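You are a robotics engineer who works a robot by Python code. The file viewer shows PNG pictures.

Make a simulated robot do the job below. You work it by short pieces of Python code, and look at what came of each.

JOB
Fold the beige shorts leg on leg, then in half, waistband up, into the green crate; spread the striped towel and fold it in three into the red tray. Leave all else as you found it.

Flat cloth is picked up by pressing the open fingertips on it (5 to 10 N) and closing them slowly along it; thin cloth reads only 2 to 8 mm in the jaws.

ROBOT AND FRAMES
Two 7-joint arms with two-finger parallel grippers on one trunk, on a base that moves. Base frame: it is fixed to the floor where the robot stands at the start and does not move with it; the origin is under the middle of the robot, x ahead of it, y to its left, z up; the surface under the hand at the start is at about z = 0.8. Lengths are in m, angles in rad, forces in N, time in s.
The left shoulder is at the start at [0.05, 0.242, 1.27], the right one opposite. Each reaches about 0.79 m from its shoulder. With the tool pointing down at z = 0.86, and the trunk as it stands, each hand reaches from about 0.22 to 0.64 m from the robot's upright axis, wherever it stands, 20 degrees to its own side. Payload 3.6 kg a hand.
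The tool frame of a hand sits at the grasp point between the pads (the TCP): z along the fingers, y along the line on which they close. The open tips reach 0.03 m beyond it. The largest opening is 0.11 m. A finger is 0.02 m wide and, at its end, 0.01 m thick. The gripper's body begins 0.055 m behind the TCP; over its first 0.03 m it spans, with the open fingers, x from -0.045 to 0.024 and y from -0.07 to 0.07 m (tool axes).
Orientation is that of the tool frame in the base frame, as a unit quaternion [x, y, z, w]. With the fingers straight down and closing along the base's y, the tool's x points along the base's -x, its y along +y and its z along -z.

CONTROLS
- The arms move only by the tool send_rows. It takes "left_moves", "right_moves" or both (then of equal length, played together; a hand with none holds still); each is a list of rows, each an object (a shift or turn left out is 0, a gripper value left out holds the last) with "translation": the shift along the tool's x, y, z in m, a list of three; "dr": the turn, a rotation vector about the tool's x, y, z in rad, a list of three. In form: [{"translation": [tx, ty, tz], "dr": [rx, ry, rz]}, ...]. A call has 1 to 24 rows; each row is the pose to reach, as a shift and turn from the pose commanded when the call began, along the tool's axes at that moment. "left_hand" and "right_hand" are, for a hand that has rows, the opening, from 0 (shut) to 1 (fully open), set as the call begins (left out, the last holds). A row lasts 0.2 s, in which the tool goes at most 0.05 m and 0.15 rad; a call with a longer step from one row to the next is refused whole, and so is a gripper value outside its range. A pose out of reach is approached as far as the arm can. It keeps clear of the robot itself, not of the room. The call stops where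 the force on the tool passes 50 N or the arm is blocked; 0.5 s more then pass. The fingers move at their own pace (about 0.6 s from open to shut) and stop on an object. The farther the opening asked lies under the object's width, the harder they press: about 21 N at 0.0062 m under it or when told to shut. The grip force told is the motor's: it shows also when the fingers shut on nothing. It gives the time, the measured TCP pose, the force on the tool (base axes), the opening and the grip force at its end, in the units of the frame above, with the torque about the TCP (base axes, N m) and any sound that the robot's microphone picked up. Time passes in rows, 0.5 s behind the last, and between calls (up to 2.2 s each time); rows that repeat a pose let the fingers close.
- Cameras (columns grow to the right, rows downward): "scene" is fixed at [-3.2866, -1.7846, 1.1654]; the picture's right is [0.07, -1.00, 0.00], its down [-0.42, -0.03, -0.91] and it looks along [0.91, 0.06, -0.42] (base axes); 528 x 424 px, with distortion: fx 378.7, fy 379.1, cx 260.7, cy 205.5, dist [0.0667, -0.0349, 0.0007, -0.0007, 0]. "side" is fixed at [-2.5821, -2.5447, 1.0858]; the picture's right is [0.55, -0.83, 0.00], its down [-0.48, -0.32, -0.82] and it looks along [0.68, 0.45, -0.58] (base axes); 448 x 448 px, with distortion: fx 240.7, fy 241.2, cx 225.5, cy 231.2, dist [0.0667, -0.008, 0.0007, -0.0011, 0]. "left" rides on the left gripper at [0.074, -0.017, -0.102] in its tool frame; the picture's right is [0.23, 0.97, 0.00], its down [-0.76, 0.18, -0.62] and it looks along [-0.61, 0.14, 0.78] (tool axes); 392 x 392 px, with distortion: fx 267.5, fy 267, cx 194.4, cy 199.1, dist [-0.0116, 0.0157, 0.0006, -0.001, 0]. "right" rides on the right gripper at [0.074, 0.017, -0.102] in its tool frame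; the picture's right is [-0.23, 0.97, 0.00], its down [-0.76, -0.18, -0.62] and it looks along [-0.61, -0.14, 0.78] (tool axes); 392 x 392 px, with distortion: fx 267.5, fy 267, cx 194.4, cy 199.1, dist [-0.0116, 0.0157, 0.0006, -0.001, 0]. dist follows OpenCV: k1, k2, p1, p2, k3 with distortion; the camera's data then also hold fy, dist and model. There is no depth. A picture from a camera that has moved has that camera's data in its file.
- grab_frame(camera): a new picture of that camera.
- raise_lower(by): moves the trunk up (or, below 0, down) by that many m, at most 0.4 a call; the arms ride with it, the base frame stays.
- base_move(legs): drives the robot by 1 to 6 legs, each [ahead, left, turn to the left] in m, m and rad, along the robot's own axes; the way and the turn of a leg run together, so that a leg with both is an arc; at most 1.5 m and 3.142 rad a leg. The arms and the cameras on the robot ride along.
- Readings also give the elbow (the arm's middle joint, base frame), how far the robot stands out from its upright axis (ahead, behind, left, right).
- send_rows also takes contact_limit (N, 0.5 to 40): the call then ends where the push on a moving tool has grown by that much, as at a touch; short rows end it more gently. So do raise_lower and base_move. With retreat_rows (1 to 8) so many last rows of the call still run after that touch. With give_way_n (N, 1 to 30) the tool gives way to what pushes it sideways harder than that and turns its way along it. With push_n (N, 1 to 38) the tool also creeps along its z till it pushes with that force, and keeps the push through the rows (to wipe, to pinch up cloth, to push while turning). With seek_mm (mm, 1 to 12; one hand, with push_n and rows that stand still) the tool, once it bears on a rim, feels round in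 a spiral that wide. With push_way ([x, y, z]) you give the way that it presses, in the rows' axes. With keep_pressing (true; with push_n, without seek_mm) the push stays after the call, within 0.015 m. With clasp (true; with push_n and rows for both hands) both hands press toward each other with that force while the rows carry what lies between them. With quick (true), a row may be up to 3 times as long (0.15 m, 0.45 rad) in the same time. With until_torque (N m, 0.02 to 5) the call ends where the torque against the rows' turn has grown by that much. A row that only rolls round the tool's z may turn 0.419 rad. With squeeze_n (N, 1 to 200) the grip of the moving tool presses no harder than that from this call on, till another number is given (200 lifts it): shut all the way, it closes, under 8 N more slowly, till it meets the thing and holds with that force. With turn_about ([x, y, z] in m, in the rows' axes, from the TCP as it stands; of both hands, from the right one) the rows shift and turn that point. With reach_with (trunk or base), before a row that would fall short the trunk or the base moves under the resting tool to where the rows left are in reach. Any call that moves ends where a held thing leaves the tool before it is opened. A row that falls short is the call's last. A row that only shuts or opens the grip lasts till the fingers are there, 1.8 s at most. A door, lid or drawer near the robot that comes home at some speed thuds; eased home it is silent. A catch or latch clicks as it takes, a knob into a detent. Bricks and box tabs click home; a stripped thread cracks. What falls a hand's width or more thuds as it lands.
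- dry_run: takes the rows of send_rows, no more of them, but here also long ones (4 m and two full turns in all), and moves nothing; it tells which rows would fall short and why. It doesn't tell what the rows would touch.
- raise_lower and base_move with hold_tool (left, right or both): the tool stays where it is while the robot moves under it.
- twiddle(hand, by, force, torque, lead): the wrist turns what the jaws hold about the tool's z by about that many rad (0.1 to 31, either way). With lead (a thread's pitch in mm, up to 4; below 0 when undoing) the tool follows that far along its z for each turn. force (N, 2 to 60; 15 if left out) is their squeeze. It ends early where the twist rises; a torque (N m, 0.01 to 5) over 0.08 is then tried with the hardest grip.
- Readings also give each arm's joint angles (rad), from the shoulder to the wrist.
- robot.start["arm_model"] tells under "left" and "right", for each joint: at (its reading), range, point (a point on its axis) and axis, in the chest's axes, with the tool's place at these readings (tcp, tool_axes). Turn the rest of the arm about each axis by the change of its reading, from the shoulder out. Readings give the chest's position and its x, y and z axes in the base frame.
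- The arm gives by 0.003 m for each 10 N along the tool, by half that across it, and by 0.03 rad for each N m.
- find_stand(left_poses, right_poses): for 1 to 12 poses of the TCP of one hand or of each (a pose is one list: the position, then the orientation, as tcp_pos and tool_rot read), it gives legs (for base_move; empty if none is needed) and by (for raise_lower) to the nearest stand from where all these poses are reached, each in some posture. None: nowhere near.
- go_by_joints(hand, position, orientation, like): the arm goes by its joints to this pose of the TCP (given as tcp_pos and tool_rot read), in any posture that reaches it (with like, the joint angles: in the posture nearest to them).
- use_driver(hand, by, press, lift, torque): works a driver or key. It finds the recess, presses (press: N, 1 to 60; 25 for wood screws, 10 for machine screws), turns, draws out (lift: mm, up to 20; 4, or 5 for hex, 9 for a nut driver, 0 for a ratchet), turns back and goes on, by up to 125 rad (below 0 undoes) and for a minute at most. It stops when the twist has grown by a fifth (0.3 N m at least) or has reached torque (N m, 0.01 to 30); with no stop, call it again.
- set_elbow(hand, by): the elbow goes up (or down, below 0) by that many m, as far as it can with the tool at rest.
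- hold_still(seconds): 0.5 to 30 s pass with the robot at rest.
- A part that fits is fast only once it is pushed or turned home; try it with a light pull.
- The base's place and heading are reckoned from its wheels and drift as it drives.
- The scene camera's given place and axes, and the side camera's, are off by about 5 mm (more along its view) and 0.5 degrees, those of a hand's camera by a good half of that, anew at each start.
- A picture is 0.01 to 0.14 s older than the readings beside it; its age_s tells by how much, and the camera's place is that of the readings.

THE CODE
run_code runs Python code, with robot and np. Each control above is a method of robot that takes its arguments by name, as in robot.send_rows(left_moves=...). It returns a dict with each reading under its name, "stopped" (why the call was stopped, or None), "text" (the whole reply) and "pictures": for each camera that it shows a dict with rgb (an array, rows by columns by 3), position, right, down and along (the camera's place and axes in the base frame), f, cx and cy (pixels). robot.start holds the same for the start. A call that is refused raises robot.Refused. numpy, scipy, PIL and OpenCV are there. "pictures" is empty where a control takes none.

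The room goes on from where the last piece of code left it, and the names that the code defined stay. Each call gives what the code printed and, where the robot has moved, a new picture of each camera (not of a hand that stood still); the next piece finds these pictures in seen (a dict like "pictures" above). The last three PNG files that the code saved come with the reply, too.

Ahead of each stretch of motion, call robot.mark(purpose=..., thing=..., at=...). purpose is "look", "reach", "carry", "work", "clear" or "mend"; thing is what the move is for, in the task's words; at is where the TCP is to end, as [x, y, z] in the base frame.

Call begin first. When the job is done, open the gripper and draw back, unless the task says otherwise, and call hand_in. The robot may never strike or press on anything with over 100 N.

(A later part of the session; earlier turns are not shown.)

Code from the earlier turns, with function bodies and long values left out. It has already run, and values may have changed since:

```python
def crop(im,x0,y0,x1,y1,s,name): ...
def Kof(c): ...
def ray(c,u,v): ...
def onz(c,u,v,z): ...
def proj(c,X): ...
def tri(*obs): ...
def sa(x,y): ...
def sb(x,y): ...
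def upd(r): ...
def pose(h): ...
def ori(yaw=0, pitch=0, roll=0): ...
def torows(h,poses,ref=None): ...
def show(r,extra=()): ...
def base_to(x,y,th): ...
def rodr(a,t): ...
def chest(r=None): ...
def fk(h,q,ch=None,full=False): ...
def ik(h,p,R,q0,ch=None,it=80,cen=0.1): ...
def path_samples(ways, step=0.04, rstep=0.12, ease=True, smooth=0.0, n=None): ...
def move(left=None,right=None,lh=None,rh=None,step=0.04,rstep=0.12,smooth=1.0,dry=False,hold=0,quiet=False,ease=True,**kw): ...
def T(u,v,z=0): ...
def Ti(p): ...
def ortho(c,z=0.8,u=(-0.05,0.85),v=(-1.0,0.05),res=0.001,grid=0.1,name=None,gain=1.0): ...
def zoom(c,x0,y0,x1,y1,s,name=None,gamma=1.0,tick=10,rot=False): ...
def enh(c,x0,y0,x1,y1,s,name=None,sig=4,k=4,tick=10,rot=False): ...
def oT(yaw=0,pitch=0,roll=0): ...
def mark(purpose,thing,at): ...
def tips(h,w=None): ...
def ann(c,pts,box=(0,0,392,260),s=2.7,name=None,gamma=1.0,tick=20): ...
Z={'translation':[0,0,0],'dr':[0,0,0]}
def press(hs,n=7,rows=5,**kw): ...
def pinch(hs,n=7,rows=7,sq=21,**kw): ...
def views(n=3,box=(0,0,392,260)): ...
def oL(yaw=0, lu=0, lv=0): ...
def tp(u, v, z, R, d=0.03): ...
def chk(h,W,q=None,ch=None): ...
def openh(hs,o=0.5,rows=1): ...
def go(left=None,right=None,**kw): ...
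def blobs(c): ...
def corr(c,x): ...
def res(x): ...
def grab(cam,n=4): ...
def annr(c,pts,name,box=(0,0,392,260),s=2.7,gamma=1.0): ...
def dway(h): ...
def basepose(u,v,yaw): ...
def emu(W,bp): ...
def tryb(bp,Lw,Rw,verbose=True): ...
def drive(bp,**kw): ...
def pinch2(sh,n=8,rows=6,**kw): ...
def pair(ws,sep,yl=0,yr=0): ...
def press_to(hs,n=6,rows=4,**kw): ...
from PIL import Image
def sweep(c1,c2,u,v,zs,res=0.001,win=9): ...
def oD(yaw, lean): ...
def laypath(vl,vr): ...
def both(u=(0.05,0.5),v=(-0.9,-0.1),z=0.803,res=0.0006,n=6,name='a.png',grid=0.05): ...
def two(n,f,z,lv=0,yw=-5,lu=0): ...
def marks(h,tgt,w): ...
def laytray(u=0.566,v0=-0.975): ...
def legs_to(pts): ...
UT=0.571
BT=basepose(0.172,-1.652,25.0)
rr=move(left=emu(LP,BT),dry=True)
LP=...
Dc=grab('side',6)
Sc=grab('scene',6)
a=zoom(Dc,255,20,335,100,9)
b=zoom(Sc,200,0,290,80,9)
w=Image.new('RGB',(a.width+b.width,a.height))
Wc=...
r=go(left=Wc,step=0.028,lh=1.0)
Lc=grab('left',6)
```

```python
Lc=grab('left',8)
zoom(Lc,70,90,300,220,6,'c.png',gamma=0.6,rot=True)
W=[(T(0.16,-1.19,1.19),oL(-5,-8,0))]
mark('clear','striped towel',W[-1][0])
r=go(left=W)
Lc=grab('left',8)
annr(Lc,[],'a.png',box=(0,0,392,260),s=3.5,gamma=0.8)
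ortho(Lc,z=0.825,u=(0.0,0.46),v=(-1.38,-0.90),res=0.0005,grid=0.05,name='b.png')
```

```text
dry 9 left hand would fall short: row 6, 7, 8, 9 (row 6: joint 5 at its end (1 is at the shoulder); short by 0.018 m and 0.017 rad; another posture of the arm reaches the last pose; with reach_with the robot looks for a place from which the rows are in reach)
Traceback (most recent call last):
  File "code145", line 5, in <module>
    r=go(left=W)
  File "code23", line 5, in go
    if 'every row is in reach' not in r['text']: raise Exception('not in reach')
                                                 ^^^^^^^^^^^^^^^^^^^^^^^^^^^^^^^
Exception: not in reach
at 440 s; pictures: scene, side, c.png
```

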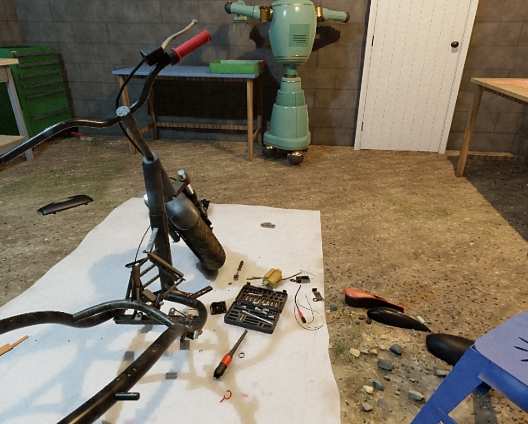

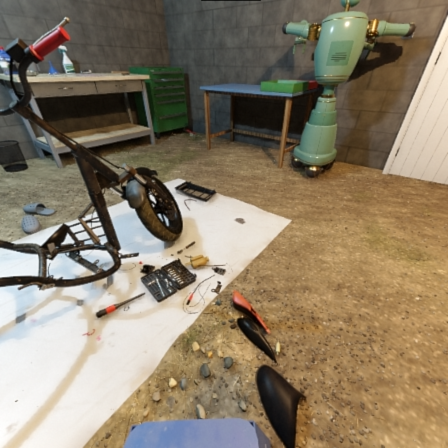

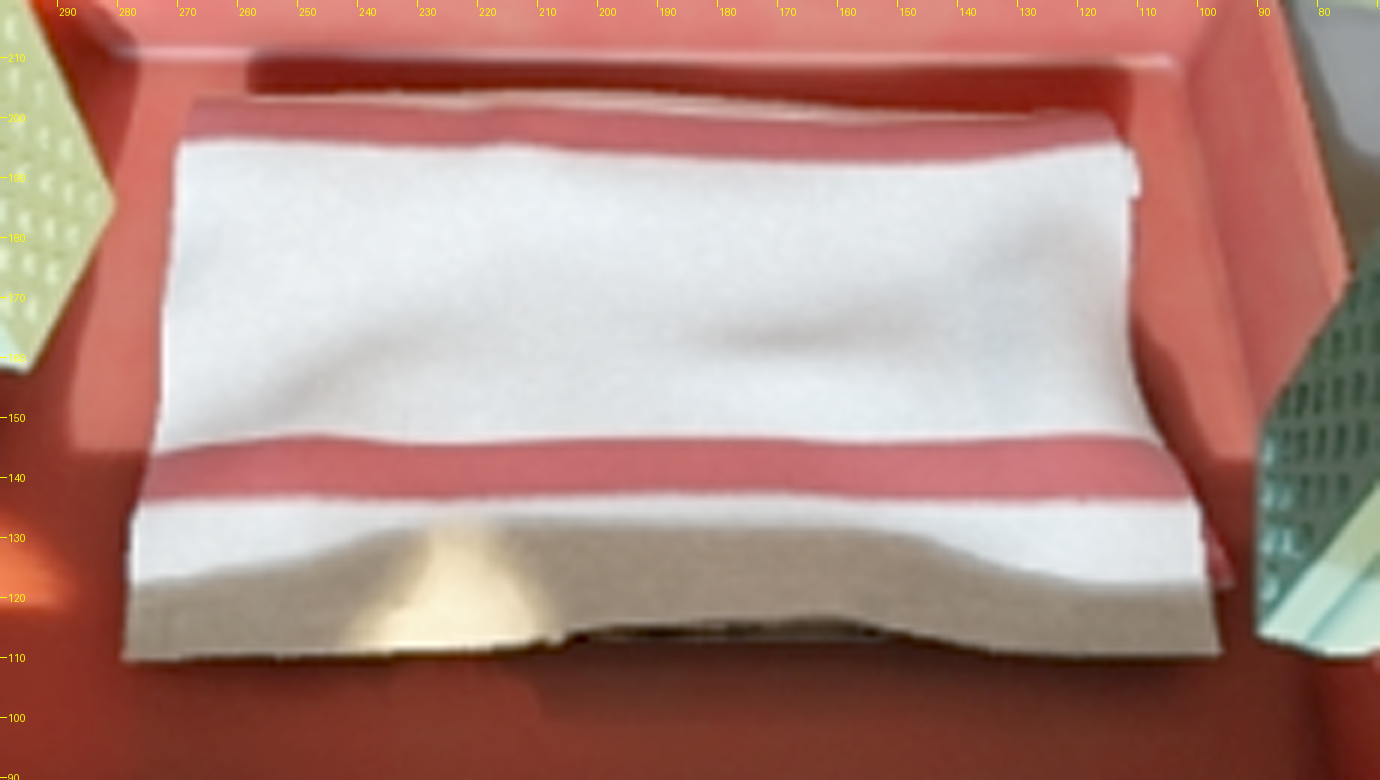

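```python
ok=None
for p,R in [((0.22,-1.21,1.12),oD(35,4)),((0.25,-1.22,1.12),oD(40,6)),((0.2,-1.15,1.13),oD(10,0))]:
    W=[(T(*p),R)]
    rr=move(left=W,dry=True)
    if 'every row is in reach' in rr['text']: ok=W;break
mark('clear','striped towel',ok[-1][0])
r=move(left=ok)
Lc=grab('left',8)
annr(Lc,[],'a.png',box=(0,0,392,260),s=3.5,gamma=0.8)
ortho(Lc,z=0.825,u=(0.0,0.72),v=(-1.38,-0.90),res=0.0007,grid=0.05,name='b.png')
```

```text
dry 9 left hand would fall short: row 8, 9 (row 8: joint 4 at its end (1 is at the shoulder); short by 0.013 m and 0.052 rad; the last pose is in reach with the trunk moved by -0.15 m; with reach_with the robot looks for a place from which the rows are in reach)
dry 9 left hand would fall short: row 8, 9 (row 8: joint 4 at its end (1 is at the shoulder); short by 0.01 m and 0.035 rad; the last pose is in reach with the trunk moved by -0.15 m; with reach_with the robot looks for a place from which the rows are in reach)
dry 8 every row is in reach
left: p=[ 0.4171 -1.3865  1.13  ] F=[0.1, 0.3, 0.4] w=0.11 ff=0.0 elb=[0.1401, -1.374, 1.2359] q=[2.037, 1.911, -1.649, 2.379, 2.567, -2.36, 1.108]
right: p=[ 0.7568 -2.0376  1.0893] F=[0.4, -0.2, -0.2] w=0.11 ff=0.2 elb=[0.6372, -2.3571, 1.249] q=[1.246, 1.419, -1.114, 2.431, 1.995, -1.649, 0.728]
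t=442.5 stopped=None base=[0.3437, -1.882, 0.338] chest=[0.369, -1.872, 1.2683]
  > left joints allow a turn about the tool's z of: [4.363, -2.094]
at 442 s; pictures: scene, left, side, a.png, b.png
```

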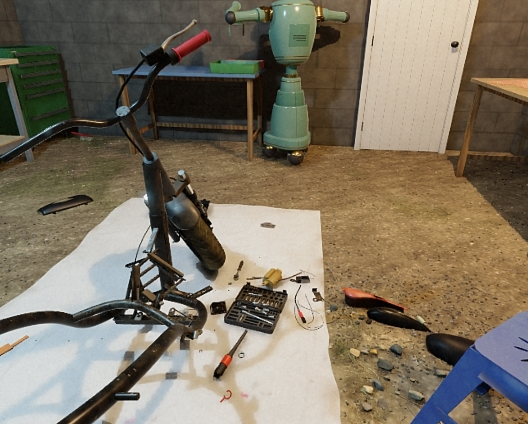

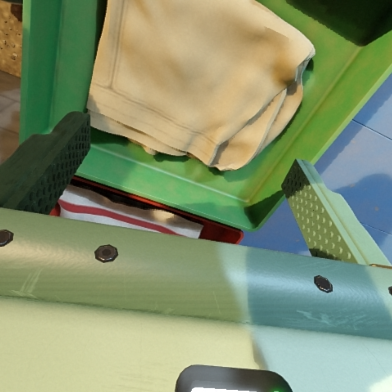

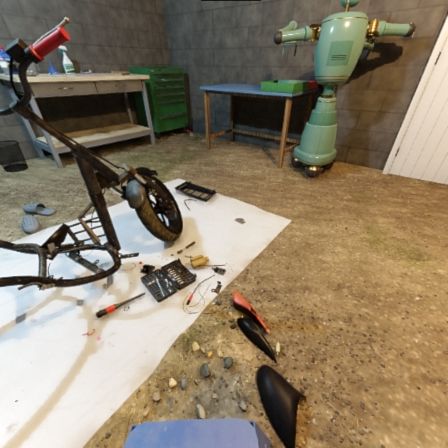

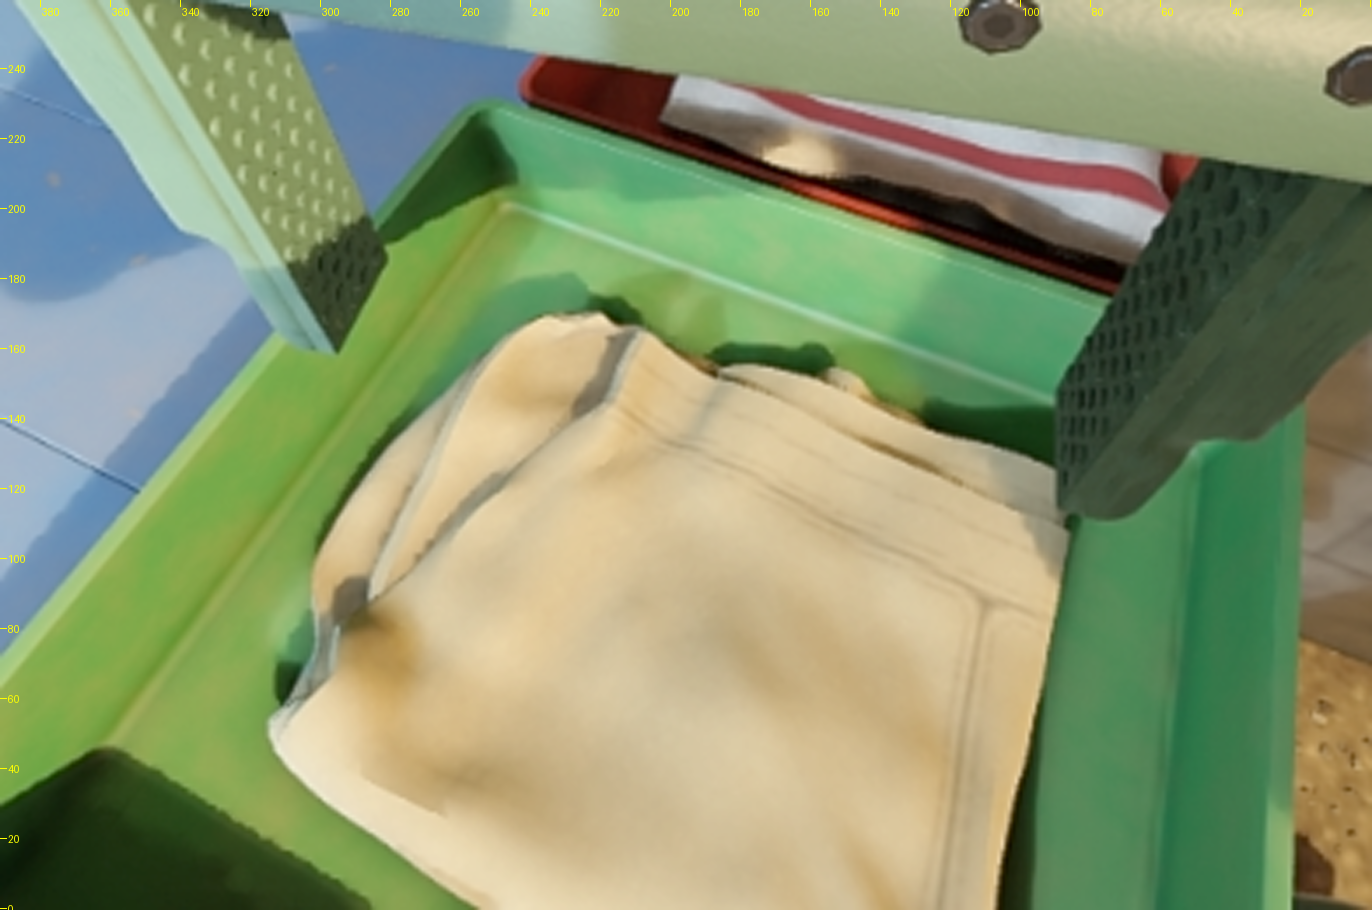

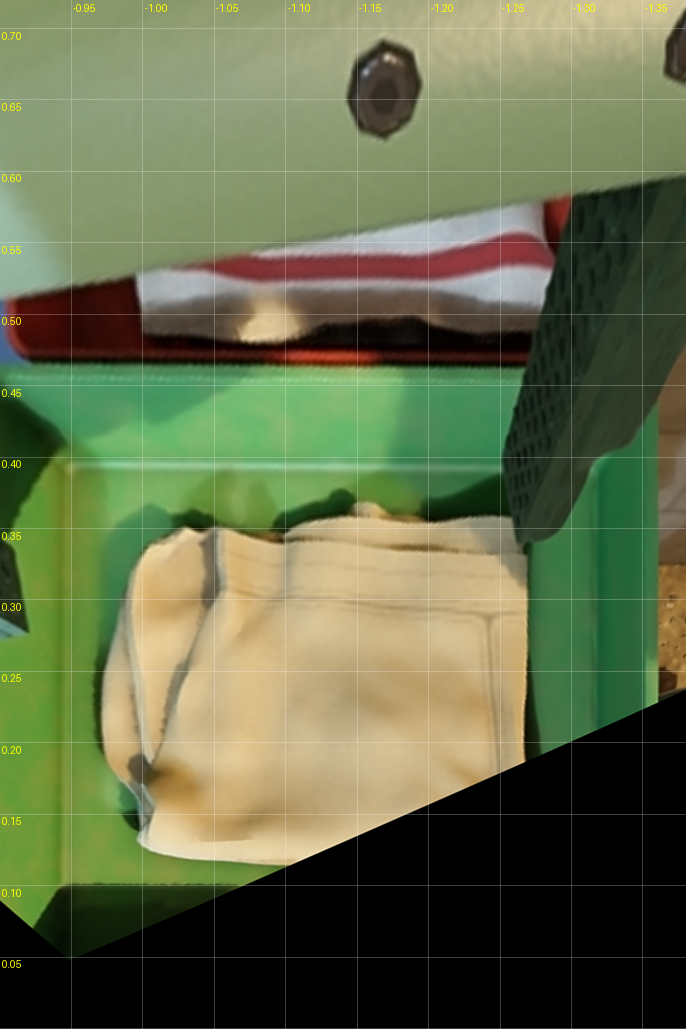

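Request:
hand_in()

```text
Handed in.
```

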